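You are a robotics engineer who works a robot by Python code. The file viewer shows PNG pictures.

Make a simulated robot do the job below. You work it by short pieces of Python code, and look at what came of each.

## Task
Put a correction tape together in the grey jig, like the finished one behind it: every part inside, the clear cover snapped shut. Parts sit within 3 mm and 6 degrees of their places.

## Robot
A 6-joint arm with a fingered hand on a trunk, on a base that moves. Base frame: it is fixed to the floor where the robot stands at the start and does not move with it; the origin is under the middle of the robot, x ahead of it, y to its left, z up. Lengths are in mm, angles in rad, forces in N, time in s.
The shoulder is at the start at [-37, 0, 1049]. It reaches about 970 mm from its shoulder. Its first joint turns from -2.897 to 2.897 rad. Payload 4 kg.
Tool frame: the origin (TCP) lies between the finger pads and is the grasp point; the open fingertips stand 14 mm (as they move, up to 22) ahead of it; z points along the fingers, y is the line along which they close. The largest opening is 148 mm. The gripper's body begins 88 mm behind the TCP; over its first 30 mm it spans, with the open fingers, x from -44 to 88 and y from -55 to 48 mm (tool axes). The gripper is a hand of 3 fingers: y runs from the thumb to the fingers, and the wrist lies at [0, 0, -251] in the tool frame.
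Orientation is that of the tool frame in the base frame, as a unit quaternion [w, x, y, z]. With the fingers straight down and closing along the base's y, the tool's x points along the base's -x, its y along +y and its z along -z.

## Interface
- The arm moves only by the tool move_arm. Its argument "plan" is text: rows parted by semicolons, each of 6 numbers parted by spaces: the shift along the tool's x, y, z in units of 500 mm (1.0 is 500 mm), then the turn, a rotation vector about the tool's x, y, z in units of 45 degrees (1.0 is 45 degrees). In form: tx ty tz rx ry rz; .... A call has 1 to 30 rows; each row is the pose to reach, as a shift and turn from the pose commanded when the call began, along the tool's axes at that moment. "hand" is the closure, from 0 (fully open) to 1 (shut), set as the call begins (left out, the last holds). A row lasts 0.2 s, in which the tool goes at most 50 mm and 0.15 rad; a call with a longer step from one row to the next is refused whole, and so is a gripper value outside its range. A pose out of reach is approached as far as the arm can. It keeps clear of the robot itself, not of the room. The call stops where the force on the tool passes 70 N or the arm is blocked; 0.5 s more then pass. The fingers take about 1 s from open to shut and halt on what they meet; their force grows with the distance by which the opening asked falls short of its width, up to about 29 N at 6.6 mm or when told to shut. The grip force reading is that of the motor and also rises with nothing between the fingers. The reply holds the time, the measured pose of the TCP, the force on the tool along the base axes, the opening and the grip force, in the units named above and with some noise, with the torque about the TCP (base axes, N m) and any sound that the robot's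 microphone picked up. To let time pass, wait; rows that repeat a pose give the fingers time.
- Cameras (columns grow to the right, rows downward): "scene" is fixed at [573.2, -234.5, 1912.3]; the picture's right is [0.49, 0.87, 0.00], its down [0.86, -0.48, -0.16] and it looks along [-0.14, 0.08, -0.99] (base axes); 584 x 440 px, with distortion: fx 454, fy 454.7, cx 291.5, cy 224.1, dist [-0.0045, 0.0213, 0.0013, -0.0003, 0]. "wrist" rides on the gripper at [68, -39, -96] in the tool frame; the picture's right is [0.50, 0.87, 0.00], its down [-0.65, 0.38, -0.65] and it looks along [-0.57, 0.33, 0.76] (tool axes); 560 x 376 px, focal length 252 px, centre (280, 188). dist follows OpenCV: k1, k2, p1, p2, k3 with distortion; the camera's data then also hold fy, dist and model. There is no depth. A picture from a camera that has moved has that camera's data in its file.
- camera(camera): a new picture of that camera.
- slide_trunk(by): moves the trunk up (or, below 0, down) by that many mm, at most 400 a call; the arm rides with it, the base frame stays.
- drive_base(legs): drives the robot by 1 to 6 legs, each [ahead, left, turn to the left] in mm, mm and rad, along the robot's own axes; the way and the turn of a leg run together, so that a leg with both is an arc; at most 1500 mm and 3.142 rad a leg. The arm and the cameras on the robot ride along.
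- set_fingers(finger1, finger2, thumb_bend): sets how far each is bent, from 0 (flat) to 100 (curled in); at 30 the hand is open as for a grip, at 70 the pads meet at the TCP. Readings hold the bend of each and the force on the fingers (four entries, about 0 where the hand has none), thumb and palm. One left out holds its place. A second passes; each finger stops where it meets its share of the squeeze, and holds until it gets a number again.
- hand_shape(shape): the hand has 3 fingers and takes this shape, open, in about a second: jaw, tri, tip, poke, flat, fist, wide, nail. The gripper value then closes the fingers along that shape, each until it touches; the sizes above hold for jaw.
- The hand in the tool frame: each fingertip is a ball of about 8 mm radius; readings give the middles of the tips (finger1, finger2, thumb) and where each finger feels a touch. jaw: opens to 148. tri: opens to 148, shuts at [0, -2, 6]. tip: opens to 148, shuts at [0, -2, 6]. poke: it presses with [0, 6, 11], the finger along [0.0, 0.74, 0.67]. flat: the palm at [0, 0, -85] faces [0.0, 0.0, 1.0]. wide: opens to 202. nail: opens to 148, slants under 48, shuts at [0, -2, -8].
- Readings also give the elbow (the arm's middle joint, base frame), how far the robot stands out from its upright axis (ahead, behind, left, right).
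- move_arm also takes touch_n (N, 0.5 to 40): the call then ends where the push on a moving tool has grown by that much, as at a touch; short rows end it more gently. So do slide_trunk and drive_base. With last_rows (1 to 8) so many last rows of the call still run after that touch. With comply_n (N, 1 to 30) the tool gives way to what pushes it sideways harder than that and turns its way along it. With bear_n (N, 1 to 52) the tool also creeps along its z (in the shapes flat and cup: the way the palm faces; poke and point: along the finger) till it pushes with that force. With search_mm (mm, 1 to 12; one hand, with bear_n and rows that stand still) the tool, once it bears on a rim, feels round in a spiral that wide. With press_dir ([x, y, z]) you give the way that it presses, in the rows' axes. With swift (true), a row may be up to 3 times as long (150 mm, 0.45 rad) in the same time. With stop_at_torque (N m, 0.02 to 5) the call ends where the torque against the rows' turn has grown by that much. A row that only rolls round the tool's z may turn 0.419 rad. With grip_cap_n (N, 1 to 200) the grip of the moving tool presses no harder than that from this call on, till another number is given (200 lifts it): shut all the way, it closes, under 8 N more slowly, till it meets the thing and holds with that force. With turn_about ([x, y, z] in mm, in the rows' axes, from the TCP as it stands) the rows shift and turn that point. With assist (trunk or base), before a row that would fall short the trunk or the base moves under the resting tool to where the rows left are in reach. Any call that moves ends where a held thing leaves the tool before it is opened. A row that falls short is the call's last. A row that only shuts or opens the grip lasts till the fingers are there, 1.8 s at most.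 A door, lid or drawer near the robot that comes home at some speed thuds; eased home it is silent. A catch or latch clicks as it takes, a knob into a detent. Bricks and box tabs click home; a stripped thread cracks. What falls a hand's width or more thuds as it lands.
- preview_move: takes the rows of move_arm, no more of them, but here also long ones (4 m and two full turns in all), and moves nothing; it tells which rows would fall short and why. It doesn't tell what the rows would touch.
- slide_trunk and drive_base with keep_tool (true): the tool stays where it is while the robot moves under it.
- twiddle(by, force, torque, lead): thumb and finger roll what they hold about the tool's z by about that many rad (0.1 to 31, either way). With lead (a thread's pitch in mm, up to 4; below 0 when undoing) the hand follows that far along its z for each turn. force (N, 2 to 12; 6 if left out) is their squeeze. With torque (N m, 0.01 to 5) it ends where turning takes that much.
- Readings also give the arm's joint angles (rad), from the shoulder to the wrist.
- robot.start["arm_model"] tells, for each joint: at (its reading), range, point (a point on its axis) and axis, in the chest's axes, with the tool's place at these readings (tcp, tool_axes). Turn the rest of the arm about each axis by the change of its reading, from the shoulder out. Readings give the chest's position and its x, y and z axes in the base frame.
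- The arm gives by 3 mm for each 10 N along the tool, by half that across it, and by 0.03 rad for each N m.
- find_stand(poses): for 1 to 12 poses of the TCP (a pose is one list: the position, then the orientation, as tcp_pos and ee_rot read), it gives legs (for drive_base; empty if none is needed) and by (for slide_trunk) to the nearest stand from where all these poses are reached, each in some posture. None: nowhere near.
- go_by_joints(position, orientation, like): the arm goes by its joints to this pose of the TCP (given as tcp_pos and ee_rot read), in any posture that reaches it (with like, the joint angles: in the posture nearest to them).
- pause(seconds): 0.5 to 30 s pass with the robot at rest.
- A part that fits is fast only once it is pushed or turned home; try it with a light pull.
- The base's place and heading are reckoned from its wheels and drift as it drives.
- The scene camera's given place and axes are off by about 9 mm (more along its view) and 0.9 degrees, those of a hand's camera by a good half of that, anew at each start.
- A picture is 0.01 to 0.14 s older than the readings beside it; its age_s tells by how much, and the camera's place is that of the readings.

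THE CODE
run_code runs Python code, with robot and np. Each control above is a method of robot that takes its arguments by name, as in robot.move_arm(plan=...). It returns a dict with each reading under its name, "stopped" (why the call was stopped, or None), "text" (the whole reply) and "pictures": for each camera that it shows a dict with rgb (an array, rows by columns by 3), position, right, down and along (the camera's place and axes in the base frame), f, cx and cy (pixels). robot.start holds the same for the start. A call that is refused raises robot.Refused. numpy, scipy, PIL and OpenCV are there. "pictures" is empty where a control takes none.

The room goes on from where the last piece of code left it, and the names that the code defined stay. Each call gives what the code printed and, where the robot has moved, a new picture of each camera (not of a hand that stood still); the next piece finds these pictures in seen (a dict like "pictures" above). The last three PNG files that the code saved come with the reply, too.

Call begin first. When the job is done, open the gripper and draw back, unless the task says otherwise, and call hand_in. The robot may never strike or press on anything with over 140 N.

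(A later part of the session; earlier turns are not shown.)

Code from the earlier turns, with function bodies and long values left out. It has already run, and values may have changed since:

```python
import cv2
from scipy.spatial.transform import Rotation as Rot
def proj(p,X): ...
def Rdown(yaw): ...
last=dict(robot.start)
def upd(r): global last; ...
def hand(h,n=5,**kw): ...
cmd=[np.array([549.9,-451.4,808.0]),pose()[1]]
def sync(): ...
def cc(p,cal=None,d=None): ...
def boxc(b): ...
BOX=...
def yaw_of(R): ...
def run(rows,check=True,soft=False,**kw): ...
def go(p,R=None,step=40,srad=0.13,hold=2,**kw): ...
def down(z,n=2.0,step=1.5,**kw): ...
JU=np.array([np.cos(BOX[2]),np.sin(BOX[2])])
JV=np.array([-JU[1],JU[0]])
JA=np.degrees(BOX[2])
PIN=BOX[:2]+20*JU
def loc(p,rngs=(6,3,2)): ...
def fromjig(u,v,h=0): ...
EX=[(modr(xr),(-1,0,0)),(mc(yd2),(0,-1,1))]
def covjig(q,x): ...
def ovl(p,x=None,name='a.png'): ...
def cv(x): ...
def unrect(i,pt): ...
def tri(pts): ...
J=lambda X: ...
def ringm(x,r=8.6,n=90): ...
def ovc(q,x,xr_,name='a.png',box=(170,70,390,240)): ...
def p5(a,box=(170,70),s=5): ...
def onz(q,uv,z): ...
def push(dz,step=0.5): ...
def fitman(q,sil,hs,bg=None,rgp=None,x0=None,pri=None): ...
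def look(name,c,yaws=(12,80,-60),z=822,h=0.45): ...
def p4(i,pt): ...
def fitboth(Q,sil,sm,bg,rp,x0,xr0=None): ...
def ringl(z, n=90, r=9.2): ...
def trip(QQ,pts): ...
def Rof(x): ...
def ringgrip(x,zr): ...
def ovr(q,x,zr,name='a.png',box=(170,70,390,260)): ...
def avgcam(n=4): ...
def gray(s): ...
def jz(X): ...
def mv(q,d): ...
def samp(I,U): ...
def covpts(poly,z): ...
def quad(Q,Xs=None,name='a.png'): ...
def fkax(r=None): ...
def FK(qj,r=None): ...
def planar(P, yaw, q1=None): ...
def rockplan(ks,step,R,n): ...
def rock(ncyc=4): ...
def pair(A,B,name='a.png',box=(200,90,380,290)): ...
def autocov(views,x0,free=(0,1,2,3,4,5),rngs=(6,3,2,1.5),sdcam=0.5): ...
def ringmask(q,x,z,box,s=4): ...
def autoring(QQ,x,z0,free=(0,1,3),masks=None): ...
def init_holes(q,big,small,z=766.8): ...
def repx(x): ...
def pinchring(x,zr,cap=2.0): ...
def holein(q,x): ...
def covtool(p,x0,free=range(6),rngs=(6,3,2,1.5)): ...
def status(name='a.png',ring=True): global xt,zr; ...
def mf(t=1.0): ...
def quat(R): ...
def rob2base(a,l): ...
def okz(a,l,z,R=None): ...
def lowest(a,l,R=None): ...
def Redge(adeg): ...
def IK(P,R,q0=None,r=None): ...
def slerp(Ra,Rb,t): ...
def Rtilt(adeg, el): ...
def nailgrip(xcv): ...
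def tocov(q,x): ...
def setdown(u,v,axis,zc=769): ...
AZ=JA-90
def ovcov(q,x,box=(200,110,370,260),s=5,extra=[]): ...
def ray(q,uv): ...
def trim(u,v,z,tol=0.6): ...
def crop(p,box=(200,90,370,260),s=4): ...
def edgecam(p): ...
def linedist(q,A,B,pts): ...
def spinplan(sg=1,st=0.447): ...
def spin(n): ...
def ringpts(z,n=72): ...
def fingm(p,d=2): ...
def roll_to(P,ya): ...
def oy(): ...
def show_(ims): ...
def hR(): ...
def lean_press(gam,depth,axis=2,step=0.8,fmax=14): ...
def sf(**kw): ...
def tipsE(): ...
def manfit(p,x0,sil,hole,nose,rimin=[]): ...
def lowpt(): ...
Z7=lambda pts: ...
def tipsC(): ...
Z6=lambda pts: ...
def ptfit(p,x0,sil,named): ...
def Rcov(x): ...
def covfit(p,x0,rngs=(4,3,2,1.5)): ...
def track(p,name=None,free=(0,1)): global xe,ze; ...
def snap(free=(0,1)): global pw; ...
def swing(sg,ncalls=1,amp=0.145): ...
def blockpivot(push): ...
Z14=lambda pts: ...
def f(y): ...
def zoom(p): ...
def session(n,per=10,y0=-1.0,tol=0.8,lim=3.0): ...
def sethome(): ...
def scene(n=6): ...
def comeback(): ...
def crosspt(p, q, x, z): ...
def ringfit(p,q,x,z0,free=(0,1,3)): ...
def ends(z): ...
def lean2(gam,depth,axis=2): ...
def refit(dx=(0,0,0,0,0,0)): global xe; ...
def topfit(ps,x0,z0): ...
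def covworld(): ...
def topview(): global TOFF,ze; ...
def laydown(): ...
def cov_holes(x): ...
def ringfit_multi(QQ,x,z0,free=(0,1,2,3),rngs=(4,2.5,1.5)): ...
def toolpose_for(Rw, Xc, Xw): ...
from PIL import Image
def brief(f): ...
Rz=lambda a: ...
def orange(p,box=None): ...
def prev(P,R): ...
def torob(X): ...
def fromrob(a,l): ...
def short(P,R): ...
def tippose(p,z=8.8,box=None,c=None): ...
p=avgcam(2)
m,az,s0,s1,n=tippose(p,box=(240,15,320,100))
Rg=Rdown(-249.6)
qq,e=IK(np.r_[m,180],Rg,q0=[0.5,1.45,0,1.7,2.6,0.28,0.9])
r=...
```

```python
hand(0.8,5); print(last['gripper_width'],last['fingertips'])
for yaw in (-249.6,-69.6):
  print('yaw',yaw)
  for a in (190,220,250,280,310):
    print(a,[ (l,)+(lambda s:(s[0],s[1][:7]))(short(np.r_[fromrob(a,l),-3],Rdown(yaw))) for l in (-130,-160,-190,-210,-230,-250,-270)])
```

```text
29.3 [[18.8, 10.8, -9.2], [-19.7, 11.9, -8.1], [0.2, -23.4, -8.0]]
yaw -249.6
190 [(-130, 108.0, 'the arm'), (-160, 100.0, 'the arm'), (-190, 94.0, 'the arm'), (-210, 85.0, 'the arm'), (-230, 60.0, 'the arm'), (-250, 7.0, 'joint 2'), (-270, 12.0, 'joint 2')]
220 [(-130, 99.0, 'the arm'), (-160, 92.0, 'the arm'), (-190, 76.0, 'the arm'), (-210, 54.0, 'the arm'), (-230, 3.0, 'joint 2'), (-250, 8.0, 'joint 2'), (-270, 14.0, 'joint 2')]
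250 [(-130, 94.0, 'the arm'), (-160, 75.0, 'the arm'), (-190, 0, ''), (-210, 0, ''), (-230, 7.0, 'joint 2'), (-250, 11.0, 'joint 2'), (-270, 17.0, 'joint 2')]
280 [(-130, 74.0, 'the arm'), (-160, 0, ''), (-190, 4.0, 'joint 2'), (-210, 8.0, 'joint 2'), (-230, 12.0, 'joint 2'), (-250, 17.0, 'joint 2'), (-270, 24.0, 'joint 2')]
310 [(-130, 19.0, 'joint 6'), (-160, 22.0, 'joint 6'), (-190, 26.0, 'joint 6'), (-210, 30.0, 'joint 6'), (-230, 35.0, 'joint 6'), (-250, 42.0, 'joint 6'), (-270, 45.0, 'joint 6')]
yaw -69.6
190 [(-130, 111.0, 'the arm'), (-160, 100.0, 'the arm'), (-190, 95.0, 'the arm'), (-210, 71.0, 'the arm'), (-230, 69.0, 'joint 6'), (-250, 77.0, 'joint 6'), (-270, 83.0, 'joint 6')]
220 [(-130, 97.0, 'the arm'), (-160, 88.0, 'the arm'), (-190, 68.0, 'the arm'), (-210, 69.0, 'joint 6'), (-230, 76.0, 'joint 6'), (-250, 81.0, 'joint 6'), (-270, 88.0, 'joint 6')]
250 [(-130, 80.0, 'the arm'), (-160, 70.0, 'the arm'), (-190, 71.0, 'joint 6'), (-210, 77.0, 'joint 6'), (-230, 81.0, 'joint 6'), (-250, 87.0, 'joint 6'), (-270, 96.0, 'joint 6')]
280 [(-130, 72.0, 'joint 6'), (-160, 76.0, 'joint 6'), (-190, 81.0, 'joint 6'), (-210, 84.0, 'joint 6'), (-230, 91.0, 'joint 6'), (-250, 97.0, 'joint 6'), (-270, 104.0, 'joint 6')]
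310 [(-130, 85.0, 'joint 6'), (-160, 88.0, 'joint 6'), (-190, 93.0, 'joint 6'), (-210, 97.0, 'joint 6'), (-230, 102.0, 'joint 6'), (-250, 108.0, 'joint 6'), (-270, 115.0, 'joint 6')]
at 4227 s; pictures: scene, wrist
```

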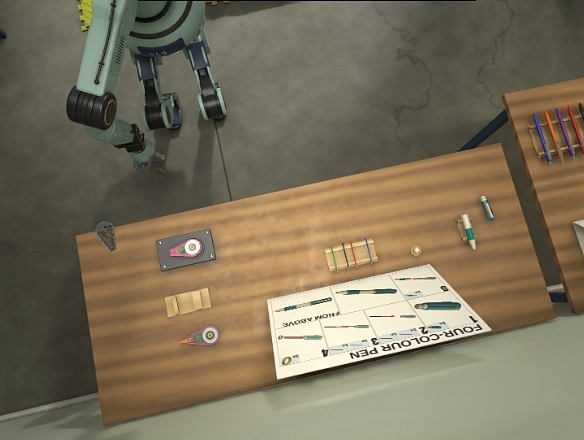

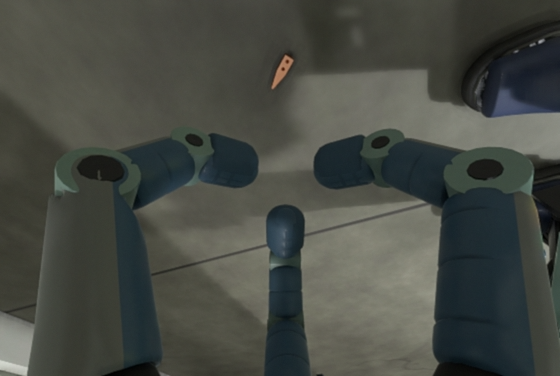

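```python
go(np.r_[m,80],Rg,step=15); print(last['joint angles'])
def tippose(p,z=8.8,c=None):
    q=cc(p); a=p['rgb'].astype(int)
    mk=((a[...,0]-a[...,2])>50)&((a[...,0]-a[...,1])>25)
    ys,xs=np.nonzero(mk); X=onz(q,np.c_[xs,ys],z)[:,:2]
    X=X[np.linalg.norm(X-c[:2],axis=1)<32]
    m=X.mean(0); U,S,Vt=np.linalg.svd(X-m,full_matrices=False); a=Vt[0]; s=(X-m)@a
    if np.mean(s**3)>0: a=-a; s=-s
    return m,np.degrees(np.arctan2(a[1],a[0])),s.min(),s.max(),len(X)
p=avgcam(2); m,az,s0,s1,n=tippose(p,c=m); print(m,az,s0,s1,n,torob(m))
d=torob(m)-np.array([253,-199.]); print(d)
r=robot.drive_base(legs=[[float(d[0]),float(d[1]),0]]); upd(r); sync()
print(last['robot x, y, heading'],last['tcp_pos'],last['stopped'])
p=avgcam(2); m,az,s0,s1,n=tippose(p,c=m); print(m,az,s0,s1,n,torob(m))
print([short(np.r_[m,z],Rdown(az-90)) for z in (40,0,-4,-8)])
```

```text
[0.457, 1.756, 0.0, 1.297, 2.449, 0.175, 1.155]
[-196.01 -438.69] -159.195217160814 -20.6396396082338 13.796043261574619 533 [ 246.85 -189.51]
[-6.15  9.49]
[-376.2, -172.5, -0.299] [-197.3, -423.6, 81.4] None
[-196.44 -438.17] -159.67232828681546 -20.505515945836812 13.668516207066718 563 [ 253.04 -198.68]
[(0, ''), (0, ''), (0, ''), (7.0, 'joint 2 at its end (1 ')]
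at 4231 s; pictures: scene, wrist
```

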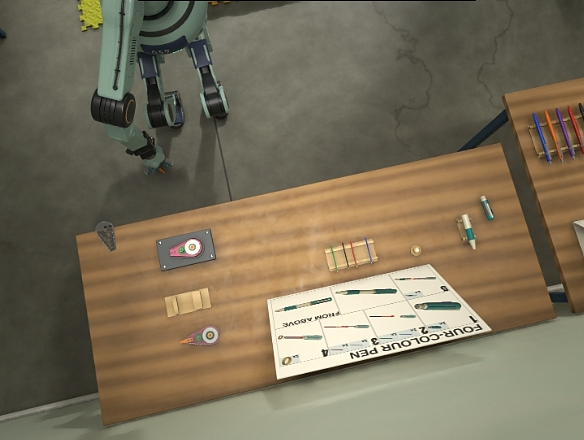

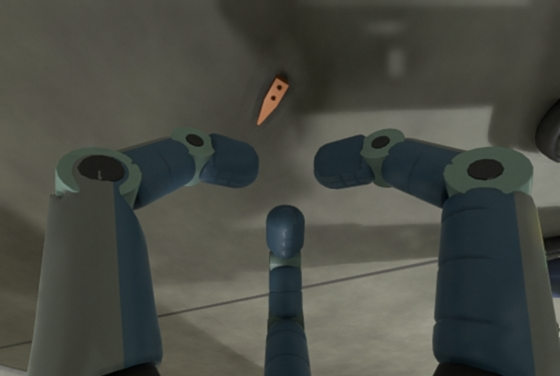

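```python
def tipaim(m,az):
    R=Rdown(az-90)
    P=np.r_[m,0]+R[:,0]*(-2.4)+R[:,1]*5.5
    return P,R
P,Rg=tipaim(m,az)
go(np.r_[P[:2],50],Rg,step=10); go(np.r_[P[:2],25],Rg,step=6); print(last['joint angles'],last['tcp_pos'])
p=avgcam(3); m,az,s0,s1,n=tippose(p,c=m); print(m,az,s0,s1,n,torob(m))
q=cc(p)
print('tip in tool',q['Rt'].T@(np.r_[m,8.8]-q['T']))
show_([crop(p,(200,70,380,250),5)])
```

```text
[0.457, 1.944, 0.0, 0.976, 1.607, 0.11, 2.005] [-194.9, -433.5, 25.1]
[-196.04 -438.44] -159.44661210301408 -20.885152482396403 14.006987768518414 820 [ 253.54 -198.91]
tip in tool [ 2.65 -3.91 16.05]
at 4234 s; pictures: scene, wrist, s3.png
```

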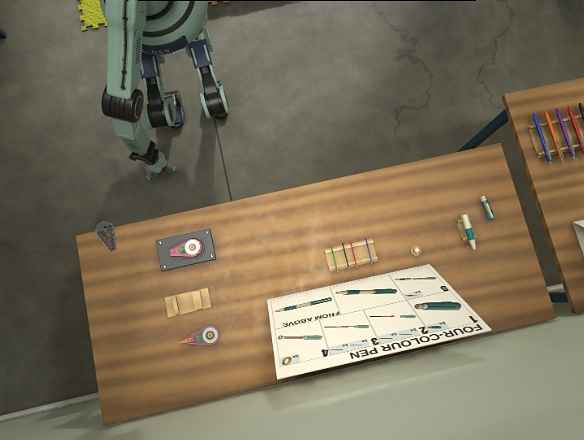

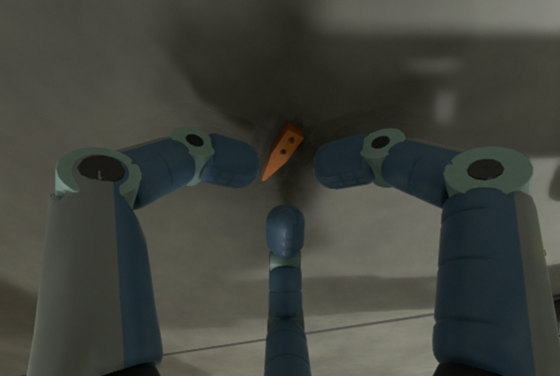

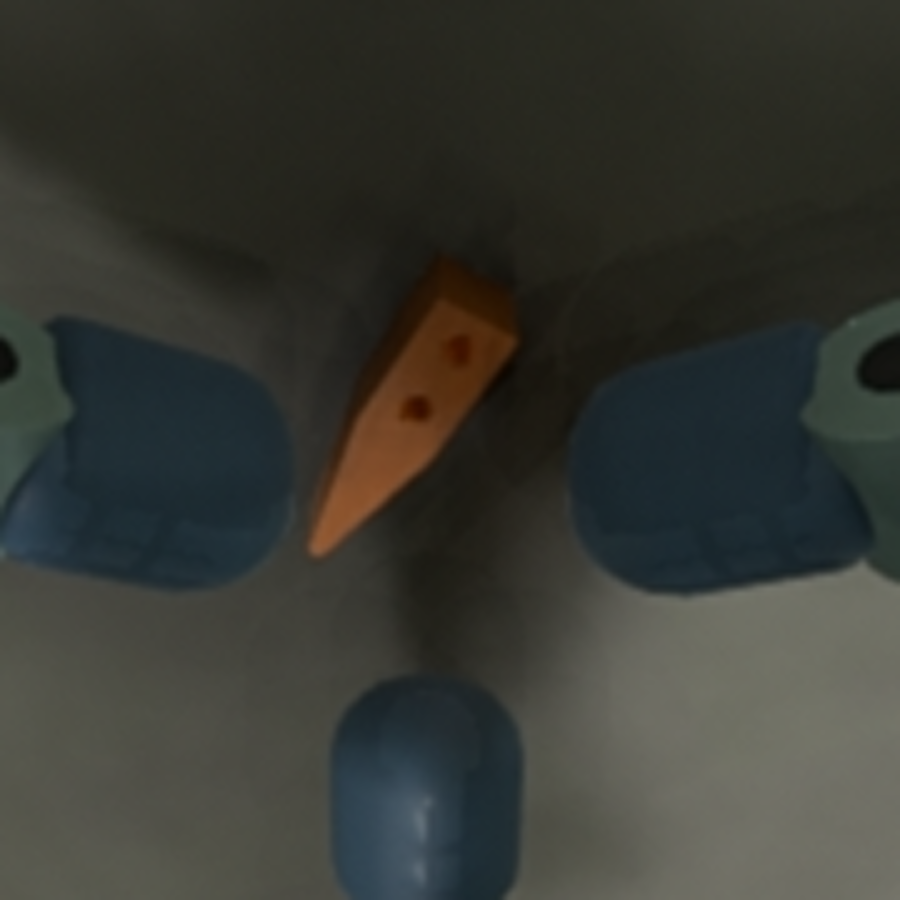

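```python
P,Rg=tipaim(m,az); P=P+Rg[:,1]*0.3
go(np.r_[P[:2],10],Rg,step=4)
down(-3.5,n=2.0,step=0.7)
print(last['joint angles'],last['finger forces'])
hand(1.0,10,grip_cap_n=5,bear_n=2); sync()
print(last['tcp_pos'],last['fingertips'],last['finger forces'],last['gripper_width'],last.get('touch'))
p=avgcam(2); a=crop(p,(200,90,380,270),4)
go(cmd[0]+[0,0,30],cmd[1],step=5)
p=avgcam(2); show_([a,crop(p,(200,90,380,270),4)])
print(last['tcp_pos'],last['fingertips'],last['finger forces'],last['gripper_width'],last.get('touch'))
```

```text
down: [-193.7, -433.6, -0.0] [-1.3, -0.4, 0.4] stopped in row 16: the force on the tool changed by as much as was asked; the commanded pose now lies on the row's line, as far along as the tool got
[0.45, 2.049, 0.0, 0.789, 0.951, 0.134, 2.672] [0.0, 0.2, 0.0, 0.1, 0.4, 0.0]
[-194.5, -433.3, -0.8] [[10.4, 7.2, -9.1], [-9.5, 5.8, -9.2], [-0.7, -13.7, -9.2]] [3.4, 2.3, 0.0, 0.0, 6.3, 0.0] 10.7 [[7.6, 0.2, -4.6], [-7.7, -0.4, -6.3], [1.4, -9.3, -6.2]]
[-194.0, -433.6, 27.9] [[10.0, 6.0, -7.6], [-9.9, 5.1, -9.0], [0.0, -14.8, -7.5]] [2.5, 1.7, 0.0, 0.0, 4.2, 0.1] 10.4 [[9.1, -0.1, -6.9], [-8.8, -0.7, -7.4], [1.4, -8.7, -7.5]]
at 4244 s; pictures: scene, wrist, s4.png
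```

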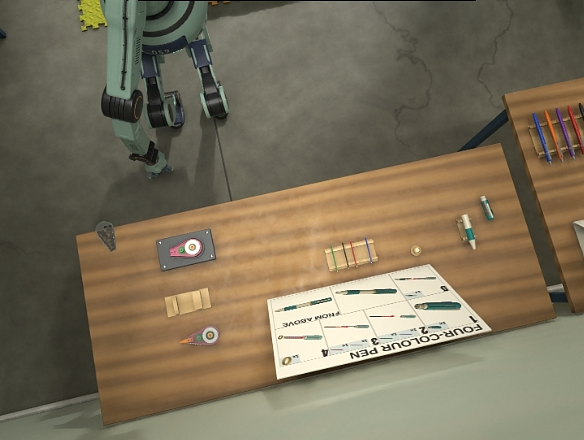

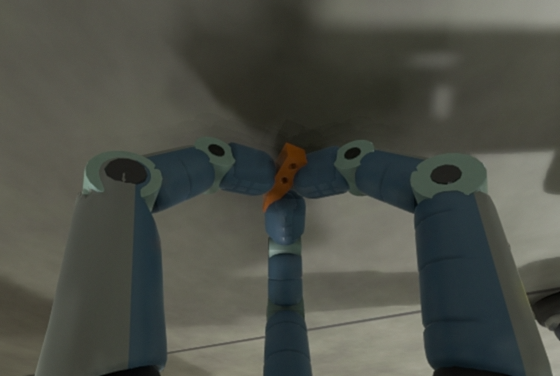

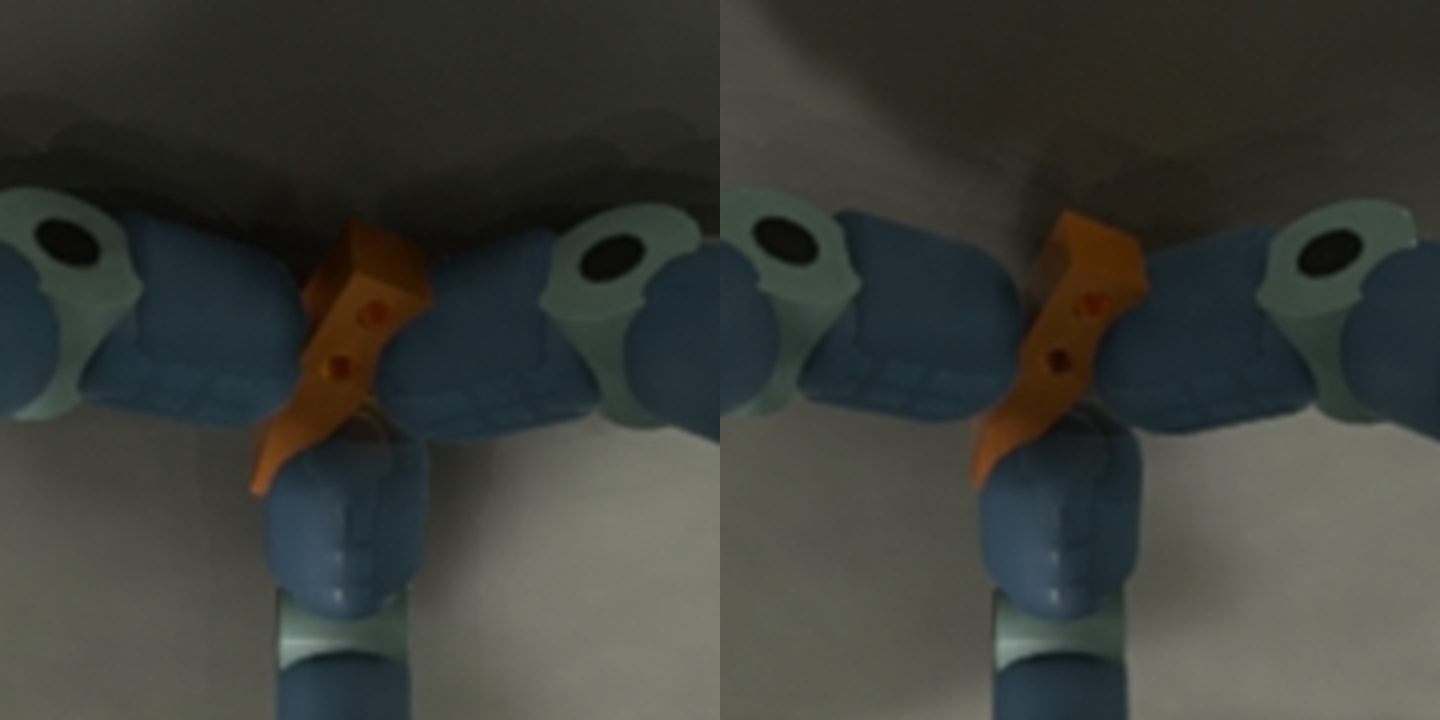

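```python
qq=np.array(last['joint angles'])
way=[(np.r_[cmd[0][:2],100],-249.6),(np.r_[fromrob(215,-260),170],-230),(np.r_[fromrob(180,-320),280],-200),(np.r_[fromrob(180,-340),450],-160),(np.r_[fromrob(200,-340),600],-125),(np.r_[fromrob(220,-320),720],-100)]
P0,y0=cmd[0].copy(),-249.6
for P1,y1 in way:
    for s in np.linspace(0,1,8)[1:]:
        qq,e=IK(P0+(P1-P0)*s,Rdown(y0+(y1-y0)*s),q0=qq)
    print(P1,qq,e); P0,y0=P1,y1
```

```text
[-194.5 -433.3  100. ] [0.47 1.7  0.   1.36 2.47 0.18 1.12] 5.4112855688973726e-11
[-250.95 -485.35  170.  ] [0.67 1.53 0.   1.58 2.4  0.23 0.64] 1.4775843176866748e-11
[-302.16 -532.28  280.  ] [0.88 1.27 0.   1.83 2.13 0.22 0.19] 8.159538117707677e-11
[-308.09 -551.38  450.  ] [0.99 0.83 0.   2.1  1.23 0.22 0.3 ] 2.910043229285436e-10
[-288.99 -557.31  600.  ] [1.02 0.44 0.   2.17 0.49 0.45 0.42] 3.6358464909610964e-10
[-263.96 -544.14  720.  ] [1.02 0.15 0.   2.13 0.31 0.75 0.21] 9.97130953218716e-13
at 4244 s; pictures: none, as the robot has not moved
```

```python
for P1,y1 in way:
    go(P1,Rdown(y1),step=10,srad=0.05)
    print(last['joint angles'],last['finger forces'],last['gripper_width'],last['stopped'])
    if last['stopped']: break
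else:
    r=robot.slide_trunk(by=200); upd(r); sync()
    print(last['tcp_pos'],last['joint angles'],last['finger forces'],last['stopped'],last['trunk travel left (down, up)'])
```

```text
[0.473, 1.703, 0.0, 1.349, 2.416, 0.168, 1.175] [2.6, 1.7, 0.1, 0.0, 4.1, 0.0] 10.3 None
Traceback (most recent call last):
  File "code285", line 2, in <module>
    go(P1,Rdown(y1),step=10,srad=0.05)
    ~~^^^^^^^^^^^^^^^^^^^^^^^^^^^^^^^^
  File "code26", line 36, in go
    r=run((rows+[rows[-1]]*hold)[:30],**kw)
  File "code26", line 11, in run
    if not t.startswith('every'): raise Halt('preview: '+t)
                                  ^^^^^^^^^^^^^^^^^^^^^^^^^
Halt: preview: would fall short: row 3, 4, 5, 6, 7, 8, 9, 10, 11, 12, 13, 14, 15, 16, 17, 18, 19, 20, 21, 22, 23, 24, 25, 26, 27, 28, 29, 30 (row 3: joint 6 at its end (1 is at the shoulder); short by 2.0 mm and 0.052 rad; another posture of the arm reaches the last pose; with assist the robot looks for a place from which the rows are in reach)
fingertips at the last pose, as now bent (base frame): [[-215.0, -469.0, 149.0], [-236.0, -470.0, 149.0], [-227.0, -450.0, 149.0]]
at 4255 s; pictures: scene, wrist
```

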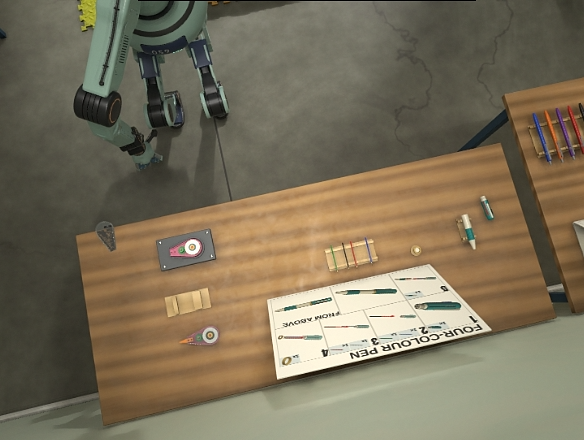

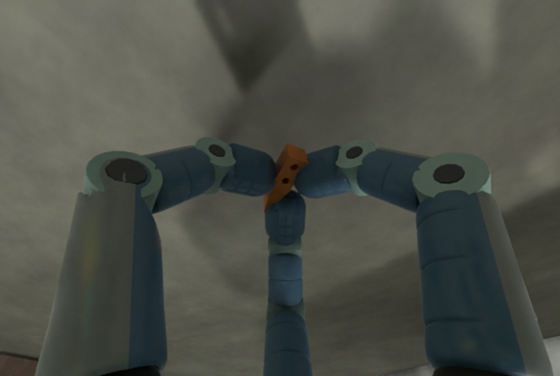

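```python
print(last['joint angles'],cmd[0],yaw_of(cmd[1]),last['finger forces'])
def go2(P,R=None,step=15,srad=0.08,hold=2,**kw):
    R=cmd[1] if R is None else R
    P=np.array(P,float); P0,R0=cmd[0].copy(),cmd[1].copy()
    rv=Rot.from_matrix(R0.T@R).as_rotvec()
    n=max(1,int(np.ceil(max(np.linalg.norm(P-P0)/step,np.linalg.norm(rv)/srad))))
    k=0
    while k<n:
        k1=min(n,k+30-hold)
        Pc,Rc=cmd[0].copy(),cmd[1].copy()
        rows=[]
        for i in range(k+1,k1+1):
            Pi=P0+(P-P0)*i/n; Ri=R0@Rot.from_rotvec(rv*i/n).as_matrix()
            rows.append(np.r_[Rc.T@(Pi-Pc)/500,Rot.from_matrix(Rc.T@Ri).as_rotvec()/(np.pi/4)])
        r=run(rows+[rows[-1]]*(hold if k1==n else 0),**kw)
        if last['stopped']: break
        k=k1
    return last
go2(cmd[0],Rdown(-300),srad=0.08); print(last['joint angles'])
```

```text
[0.532, 1.642, 0.0, 1.443, 2.475, 0.195, 3.03] [-213.32 -450.65  123.33] -3.066666666666644 [2.4, 1.7, 0.0, 0.0, 4.5, 0.0]
[0.534, 1.644, 0.0, 1.442, 2.471, 0.197, 1.937]
at 4259 s; pictures: scene, wrist
```

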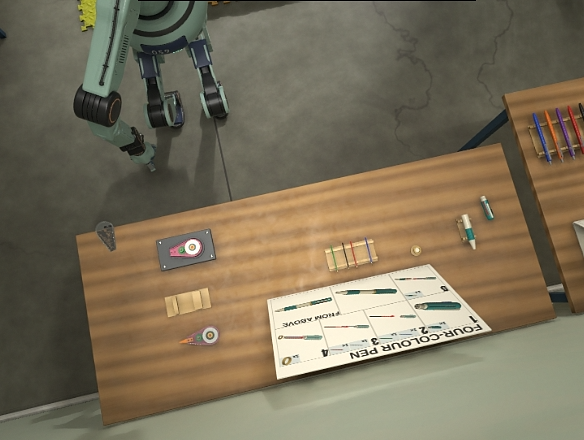

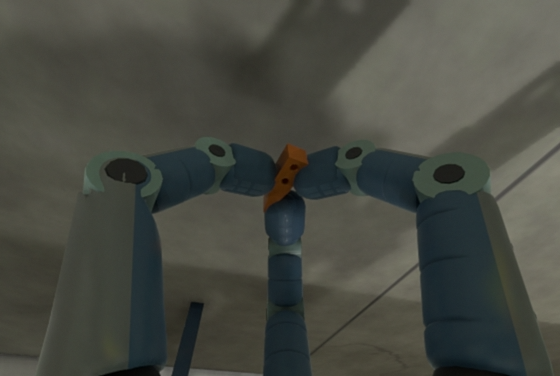

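```python
for P1,y1 in way[1:]:
    go2(P1,Rdown(y1),step=10,srad=0.06)
    print(last['joint angles'],last['finger forces'],last['gripper_width'],last['stopped'])
    if last['stopped']: break
else:
    r=robot.slide_trunk(by=200); upd(r); sync()
    print(last['tcp_pos'],last['joint angles'],last['finger forces'],last['stopped'],last['trunk travel left (down, up)'])
```

```text
[0.667, 1.536, 0.0, 1.578, 2.41, 0.22, 0.641] [2.6, 1.4, 0.0, 0.0, 4.4, 0.0] 11.2 None
[0.871, 1.274, 0.0, 1.822, 2.11, 0.211, 0.216] [2.5, 1.4, 0.0, 0.0, 4.4, 0.1] 11.2 None
[0.977, 0.834, 0.0, 2.086, 1.159, 0.22, 0.379] [2.5, 1.2, 0.0, 0.0, 4.2, 0.1] 11.2 None
[1.007, 0.442, 0.0, 2.159, 0.463, 0.456, 0.464] [2.5, 1.4, 0.0, 0.0, 4.0, 0.1] 11.2 None
[0.998, 0.161, 0.0, 2.121, 0.291, 0.75, 0.241] [2.5, 1.1, 0.2, 0.1, 3.8, 0.0] 11.2 None
[-260.7, -545.1, 920.1] [0.932, 0.222, 0.0, 2.079, 0.202, 0.745, 0.368] [2.4, 1.2, 0.0, 0.0, 3.9, 0.1] None [-212.0, 105.0]
at 4281 s; pictures: scene, wrist
```

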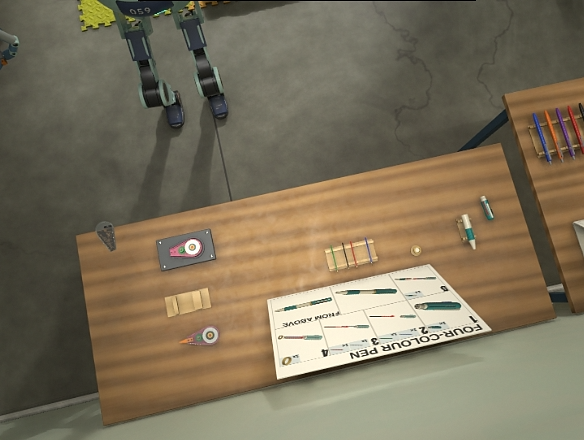

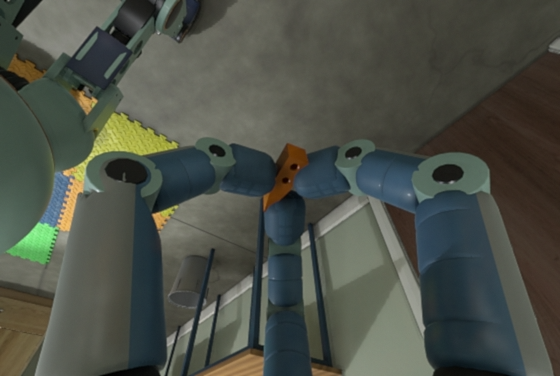

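```python
d=torob([67,-231]); print(d)
r=robot.drive_base(legs=[[float(d[0]),float(d[1]),-0.292-last['robot x, y, heading'][2]]]); upd(r); sync()
print(last['robot x, y, heading'],last['tcp_pos'],last['stopped'],last['finger forces'])
```

```text
[443.34  77.21]
[67.8, -225.2, -0.288] [193.0, -600.6, 918.2] None [2.5, 1.2, 0.0, 0.0, 4.0, 0.0]
at 4284 s; pictures: scene, wrist
```

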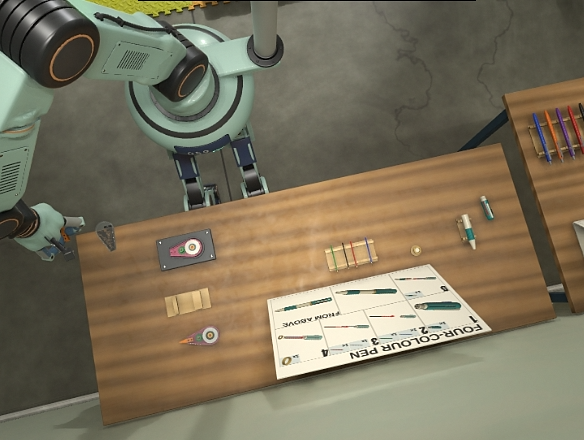

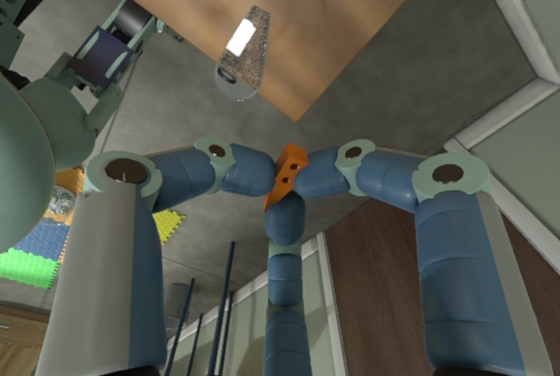

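```python
go2(np.r_[fromjig(-130,0,0)[:2],900],Rdown(-60),step=15,srad=0.06)
go2(np.r_[fromjig(-95,0,0)[:2],840],Rdown(-17),step=10,srad=0.06)
print(last['joint angles'])
p=avgcam(3); q=cc(p)
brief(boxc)
im=cv2.resize(p['rgb'],None,fx=3,fy=3,interpolation=cv2.INTER_CUBIC)
Cn=boxc(BOX); print(Cn)
for X in proj(q,np.vstack([np.array(Cn).reshape(-1,3),np.r_[PIN,785.7]])):
    cv2.circle(im,(int((X[0]+.5)*3),int((X[1]+.5)*3)),4,(255,255,0),-1)
Image.fromarray(im).save('a.png')
```

```text
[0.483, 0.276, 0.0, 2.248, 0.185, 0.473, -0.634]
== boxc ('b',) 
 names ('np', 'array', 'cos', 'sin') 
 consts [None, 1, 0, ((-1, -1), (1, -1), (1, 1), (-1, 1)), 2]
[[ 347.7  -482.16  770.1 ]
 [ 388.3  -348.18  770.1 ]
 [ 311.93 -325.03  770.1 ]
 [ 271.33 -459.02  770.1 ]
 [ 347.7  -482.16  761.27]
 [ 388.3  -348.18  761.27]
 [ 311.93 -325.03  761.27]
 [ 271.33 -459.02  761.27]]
at 4290 s; pictures: scene, wrist, a.png
```

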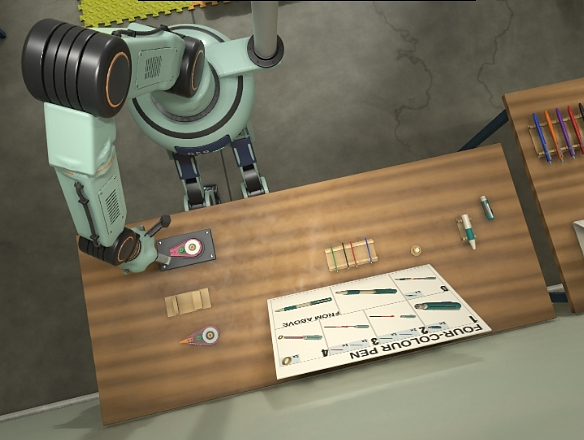

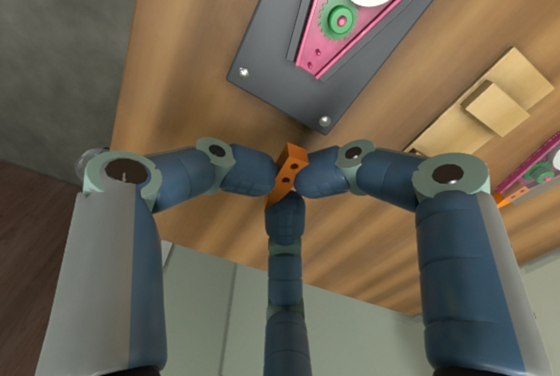

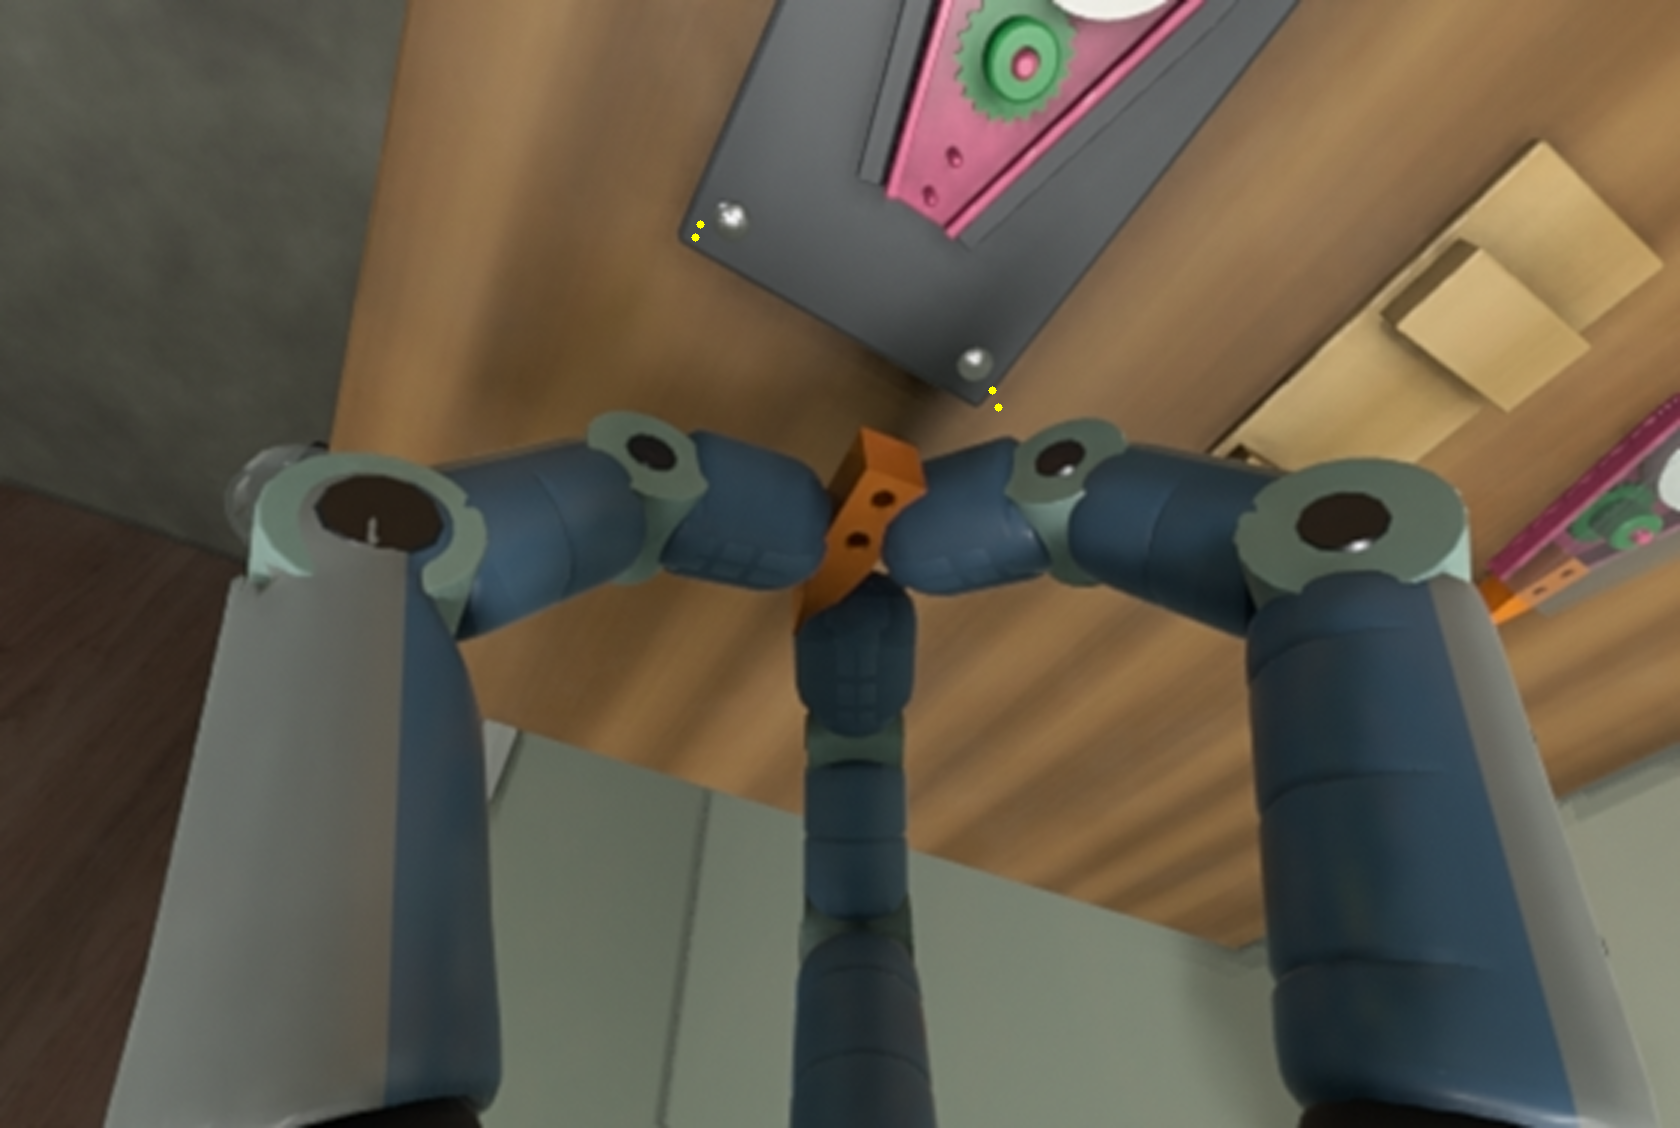

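```python
go2(np.r_[fromjig(-150,0,0)[:2],790],Rdown(-17),step=10,srad=0.06)
go2(np.r_[cmd[0][:2],770],step=5)
down(757,n=1.0,step=0.7)
hand(0.8,6)
print(last['mean force'],last['finger forces'])
go2(cmd[0]+[0,0,12],step=3); go2(cmd[0]+[0,0,30],step=10)
p=avgcam(2); a=crop(p,(200,40,380,220),4)
TIPT=np.r_[fromjig(-150,0,0)[:2],769]
VJ=[]
hand(0.45,5)
for (u,v,z,yaw) in [(-20,0,845,-17),(-20,0,845,-77),(-20,0,845,-137),(-20,0,830,43)]:
    go2(np.r_[fromjig(u,v,0)[:2],z],Rdown(yaw) if yaw<0 else Rdown(-47),step=20,srad=0.13)
    if yaw>0: go2(cmd[0],Rdown(yaw),srad=0.13)
    p=avgcam(2); VJ.append(p)
    loc(p,rngs=(14,7,3,2))
show_([a,crop(VJ[0],(100,0,460,240),3)])
```

```text
down: [292.1, -527.3, 759.2] [0.4, 0.6, 1.4] stopped in row 19: the force on the tool changed by as much as was asked; the commanded pose now lies on the row's line, as far along as the tool got
[0.32, -0.2, 1.28] [0.8, 0.6, 0.0, 0.1, 0.1, 0.1]
  loc d [ 4.47  1.78 -0.37] [ 0.01 -0.01  0.4 ] n [45, 21, 60, 29] med 0.03 sd [0.15 0.14 0.1 ]
  loc d [3.69 1.56 0.5 ] [0.03 0.01 0.25] n [56, 28, 59, 24] med 0.04 sd [0.14 0.2  0.11]
  loc d [ 3.63  3.46 -0.37] [0.   0.01 0.33] n [18, 55, 19, 57] med 0.08 sd [0.15 0.17 0.1 ]
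  loc d [3.31 1.61 0.12] [0.01 0.02 0.32] n [22, 60, 18, 79] med 0.06 sd [0.15 0.16 0.09]
at 4320 s; pictures: scene, wrist, s5.png
```

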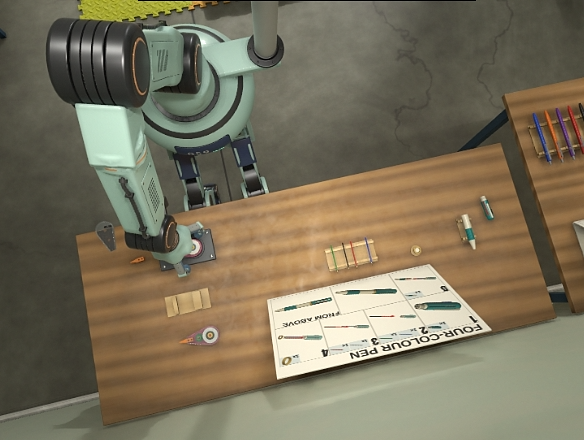

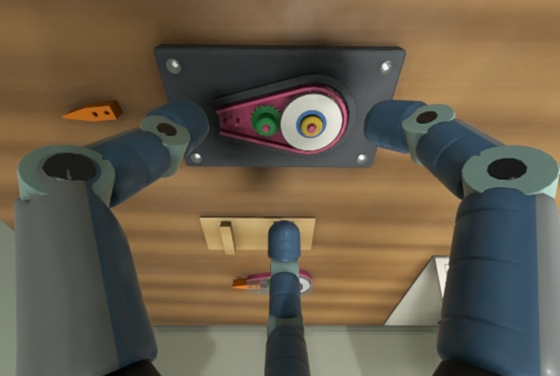

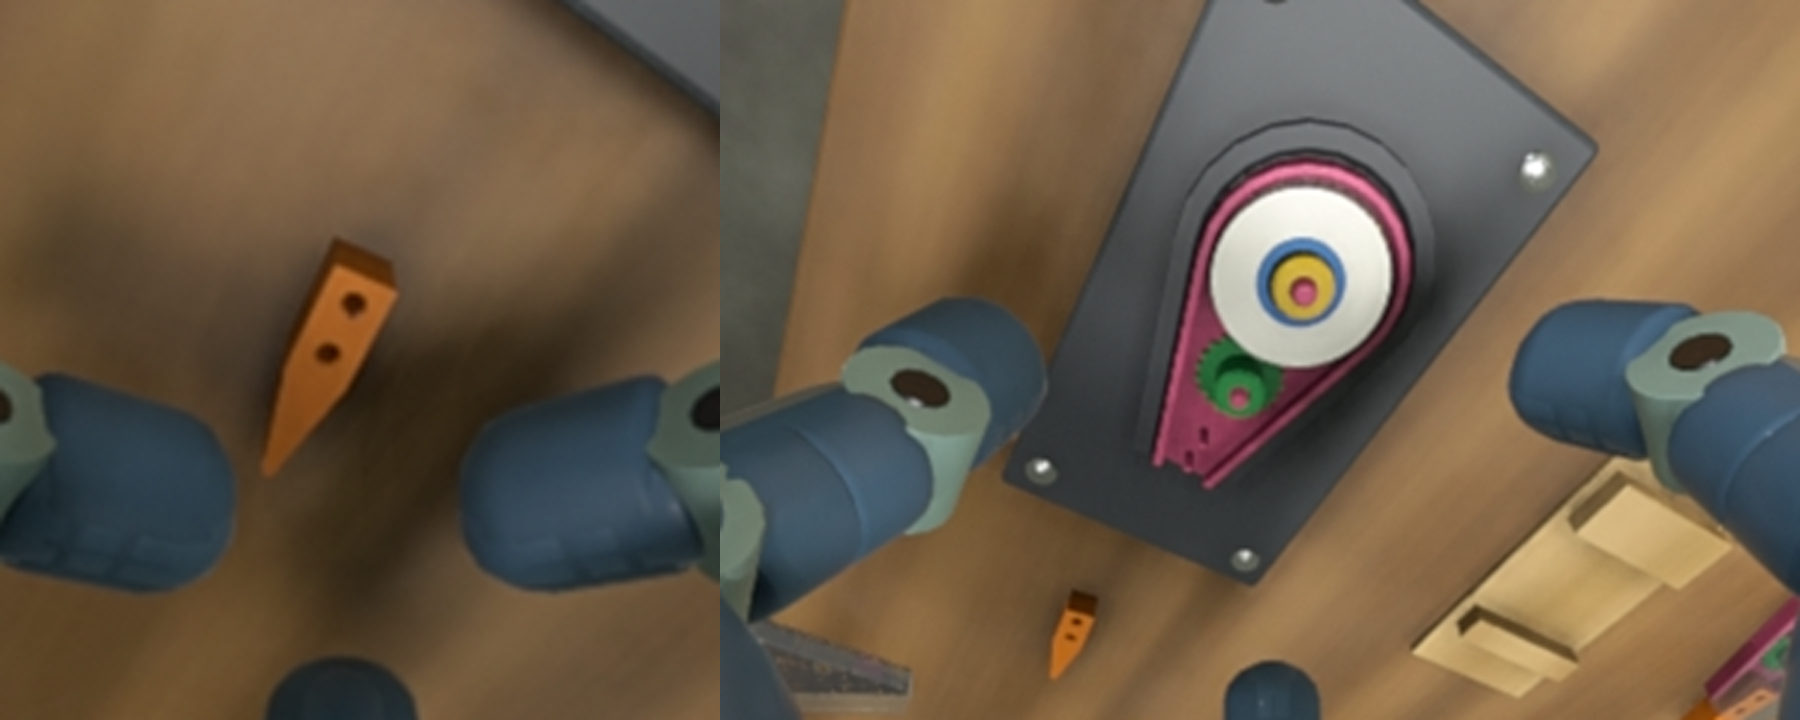

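```python
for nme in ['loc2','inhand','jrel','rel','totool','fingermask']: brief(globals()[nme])
print(type(EX), EX if not hasattr(EX,'__len__') else len(EX))
dd=np.mean([p['d'] for p in VJ],0); print(dd)
T0=fromjig(-20,0,0)[:2]; a=-dd[5]; Ra=np.array([[np.cos(a),-np.sin(a)],[np.sin(a),np.cos(a)]])
tf=lambda X: T0+Ra@(np.array(X[:2])-T0)-dd[:2]
OLD=dict(BOX=BOX.copy(),PIN=PIN.copy(),JU=JU.copy(),JV=JV.copy(),JA=JA,AZ=AZ)
BOX[:2]=tf(BOX[:2]); BOX[2]+=a; PIN=tf(PIN); JU=Ra@JU; JV=Ra@JV; JA+=np.degrees(a); AZ=JA-90
for p in VJ:
    p.pop('d',None); loc(p,rngs=(7,3,2))
print(JA,PIN)
```

```text
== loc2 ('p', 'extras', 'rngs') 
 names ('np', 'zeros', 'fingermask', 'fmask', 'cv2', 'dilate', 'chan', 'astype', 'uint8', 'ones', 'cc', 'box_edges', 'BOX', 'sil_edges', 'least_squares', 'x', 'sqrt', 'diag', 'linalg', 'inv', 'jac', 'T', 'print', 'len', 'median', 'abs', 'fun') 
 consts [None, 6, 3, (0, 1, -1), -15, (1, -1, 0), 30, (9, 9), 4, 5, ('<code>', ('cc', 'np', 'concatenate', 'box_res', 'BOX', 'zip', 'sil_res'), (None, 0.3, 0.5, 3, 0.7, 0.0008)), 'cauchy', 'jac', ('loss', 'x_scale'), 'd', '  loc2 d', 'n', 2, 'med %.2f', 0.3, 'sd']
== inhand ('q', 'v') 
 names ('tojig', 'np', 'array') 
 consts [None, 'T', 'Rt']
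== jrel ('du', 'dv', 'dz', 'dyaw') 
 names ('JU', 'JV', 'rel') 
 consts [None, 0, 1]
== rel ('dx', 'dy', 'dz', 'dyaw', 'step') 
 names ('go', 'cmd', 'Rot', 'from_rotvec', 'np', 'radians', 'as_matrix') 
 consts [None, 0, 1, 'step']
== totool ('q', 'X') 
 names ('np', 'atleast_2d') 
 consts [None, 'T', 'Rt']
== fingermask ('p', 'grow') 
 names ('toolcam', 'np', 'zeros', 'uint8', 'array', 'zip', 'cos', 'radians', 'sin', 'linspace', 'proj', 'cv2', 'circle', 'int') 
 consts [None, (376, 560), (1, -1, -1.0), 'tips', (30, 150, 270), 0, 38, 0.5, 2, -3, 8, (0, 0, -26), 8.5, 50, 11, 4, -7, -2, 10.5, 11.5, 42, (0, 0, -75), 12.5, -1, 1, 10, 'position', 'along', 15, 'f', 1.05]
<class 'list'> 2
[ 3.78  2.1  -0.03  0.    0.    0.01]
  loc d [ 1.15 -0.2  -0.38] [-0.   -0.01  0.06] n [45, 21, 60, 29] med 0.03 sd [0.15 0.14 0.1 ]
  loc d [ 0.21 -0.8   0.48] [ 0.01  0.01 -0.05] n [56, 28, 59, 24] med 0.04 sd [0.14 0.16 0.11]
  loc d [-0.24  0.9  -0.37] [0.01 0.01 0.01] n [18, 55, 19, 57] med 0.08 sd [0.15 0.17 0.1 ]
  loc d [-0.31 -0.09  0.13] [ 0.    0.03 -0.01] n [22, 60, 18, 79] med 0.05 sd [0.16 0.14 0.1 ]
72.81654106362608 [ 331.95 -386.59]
at 4320 s; pictures: none, as the robot has not moved
```

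```python
for e in EX:
    print(type(e),[ (getattr(k,'shape',None),k if not hasattr(k,'shape') or k.size<5 else (np.array(OLD['PIN']),k.mean(0),k[:,2].min(),k[:,2].max())) for k in e] if isinstance(e,(tuple,list)) else e)
go2(np.r_[fromjig(-80,0,0)[:2],840],Rdown(-17),step=20,srad=0.13)
hand(0.8,5)
go2(np.r_[TIPT[:2],800],Rdown(-17),step=15)
def tippose(p,z,c):
    q=cc(p); a=p['rgb'].astype(float)
    mk=(a[...,0]>1.55*a[...,1])&(a[...,0]>2.6*a[...,2])&(a[...,0]>60)
    ys,xs=np.nonzero(mk); X=onz(q,np.c_[xs,ys],z)[:,:2]
    X=X[np.linalg.norm(X-c[:2],axis=1)<32]
    m=X.mean(0); U,S,Vt=np.linalg.svd(X-m,full_matrices=False); a=Vt[0]; s=(X-m)@a
    if np.mean(s**3)>0: a=-a; s=-s
    return m,np.degrees(np.arctan2(a[1],a[0])),s.min(),s.max(),len(X)
p=avgcam(3); m,az,s0,s1,n=tippose(p,769.1,TIPT); print(m,az,s0,s1,n)
show_([crop(p,(230,80,340,190),8)])
```

```text
<class 'tuple'> [((50, 3), (array([ 335.61, -384.46]), array([ 338.24, -375.58,  778.48]), np.float64(778.4822558702808), np.float64(778.4822558702808))), (None, (-1, 0, 0))]
<class 'tuple'> [((48, 3), (array([ 335.61, -384.46]), array([ 335.34, -384.03,  775.09]), np.float64(775.0878026868137), np.float64(775.0878026868137))), (None, (0, -1, 1))]
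[ 289.44 -518.91] 80.65484018159712 -22.20876690415093 14.741314564010505 944
at 4326 s; pictures: scene, wrist, s6.png
```

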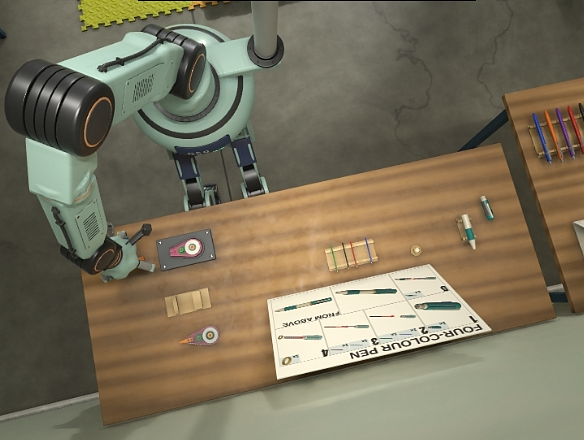

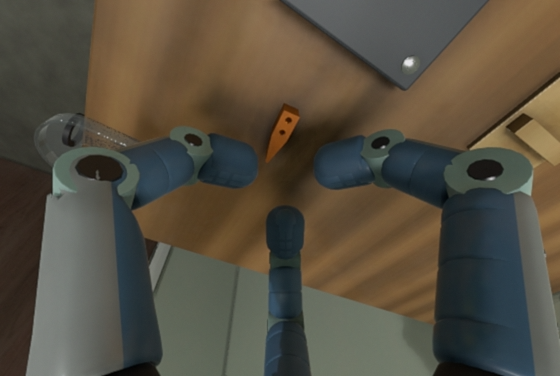

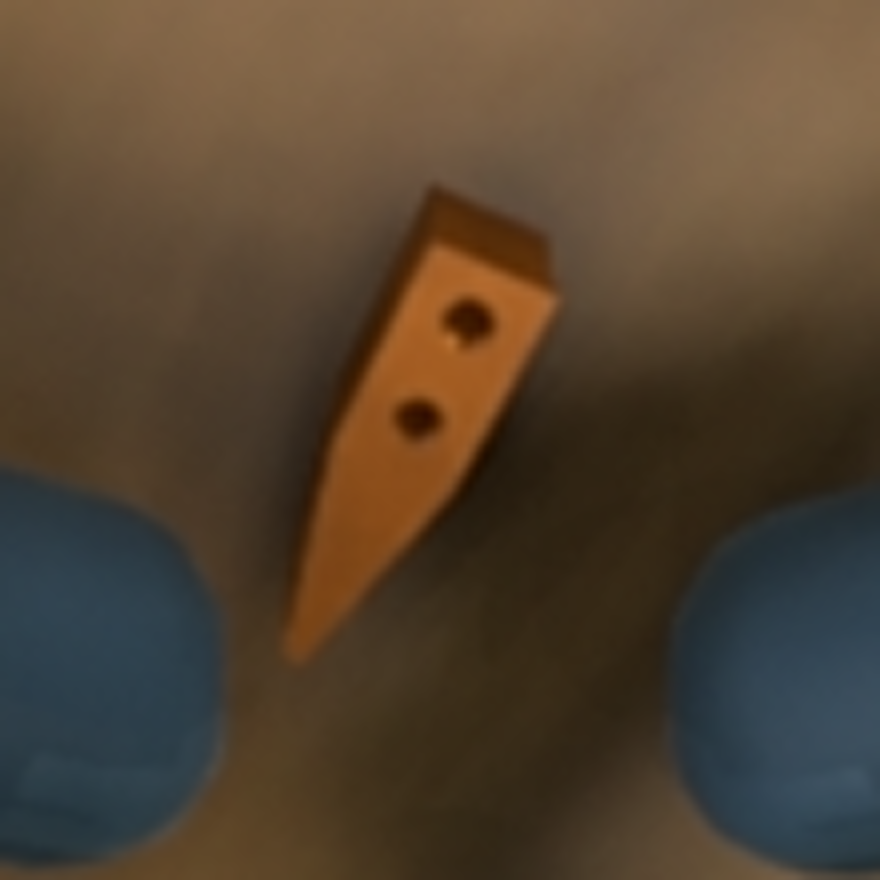

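```python
EX=[((np.c_[np.array([tf(x) for x in e[0][:,:2]]),e[0][:,2]]),e[1]) for e in EX]
q=cc(p); H=onz(q,np.array([[281.6,131.9],[288.1,119.9]]),769.1); dH=H[1]-H[0]; print(H,np.linalg.norm(dH))
pt=onz(q,np.array([[266.2,162.8]]),769.1)[0]; dH=H[1]-pt; az=np.degrees(np.arctan2(dH[1],dH[0])); print(az,np.linalg.norm(dH))
Rg=Rdown(az-90); P=H[0]+Rg[:,0]*(-1.0)+Rg[:,1]*5.2
go2(np.r_[P[:2],785],Rg,step=8); go2(np.r_[P[:2],769],step=4)
down(756,n=2.0,step=0.7)
hand(1.0,10,grip_cap_n=5,bear_n=2); sync()
print(last['tcp_pos'],last['fingertips'],last['finger forces'],last['gripper_width'],last.get('touch'))
go2(cmd[0]+[0,0,15],step=3); go2(cmd[0]+[0,0,20],step=8)
print(last['tcp_pos'],last['fingertips'],last['finger forces'],last['gripper_width'],last.get('touch'))
p=avgcam(4); show_([crop(p,(250,130,320,220),12)])
```

```text
[[ 289.61 -519.63  769.1 ]
 [ 291.3  -511.93  769.1 ]] 7.881457702280874
78.93789247156198 30.60303856026608
down: [293.9, -522.0, 759.5] [-0.9, 0.2, 0.9] stopped in row 16: the force on the tool changed by as much as was asked; the commanded pose now lies on the row's line, as far along as the tool got
[293.7, -521.8, 759.0] [[9.4, 5.5, -9.1], [-9.5, 6.4, -9.7], [0.4, -14.9, -8.8]] [3.2, 1.8, 0.0, 0.1, 5.5, 0.1] 12.2 [[7.5, -0.9, -5.7], [-8.4, -1.5, -7.4], [0.6, -9.7, -7.1]]
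[295.1, -522.6, 793.4] [[9.7, 5.9, -8.9], [-9.6, 5.4, -9.0], [-0.2, -15.1, -8.5]] [3.1, 2.3, 0.1, 0.1, 6.4, 0.0] 12.3 [[8.5, -1.2, -7.0], [-8.3, -1.4, -8.6], [1.0, -9.0, -7.9]]
at 4338 s; pictures: scene, wrist, s0.png
```

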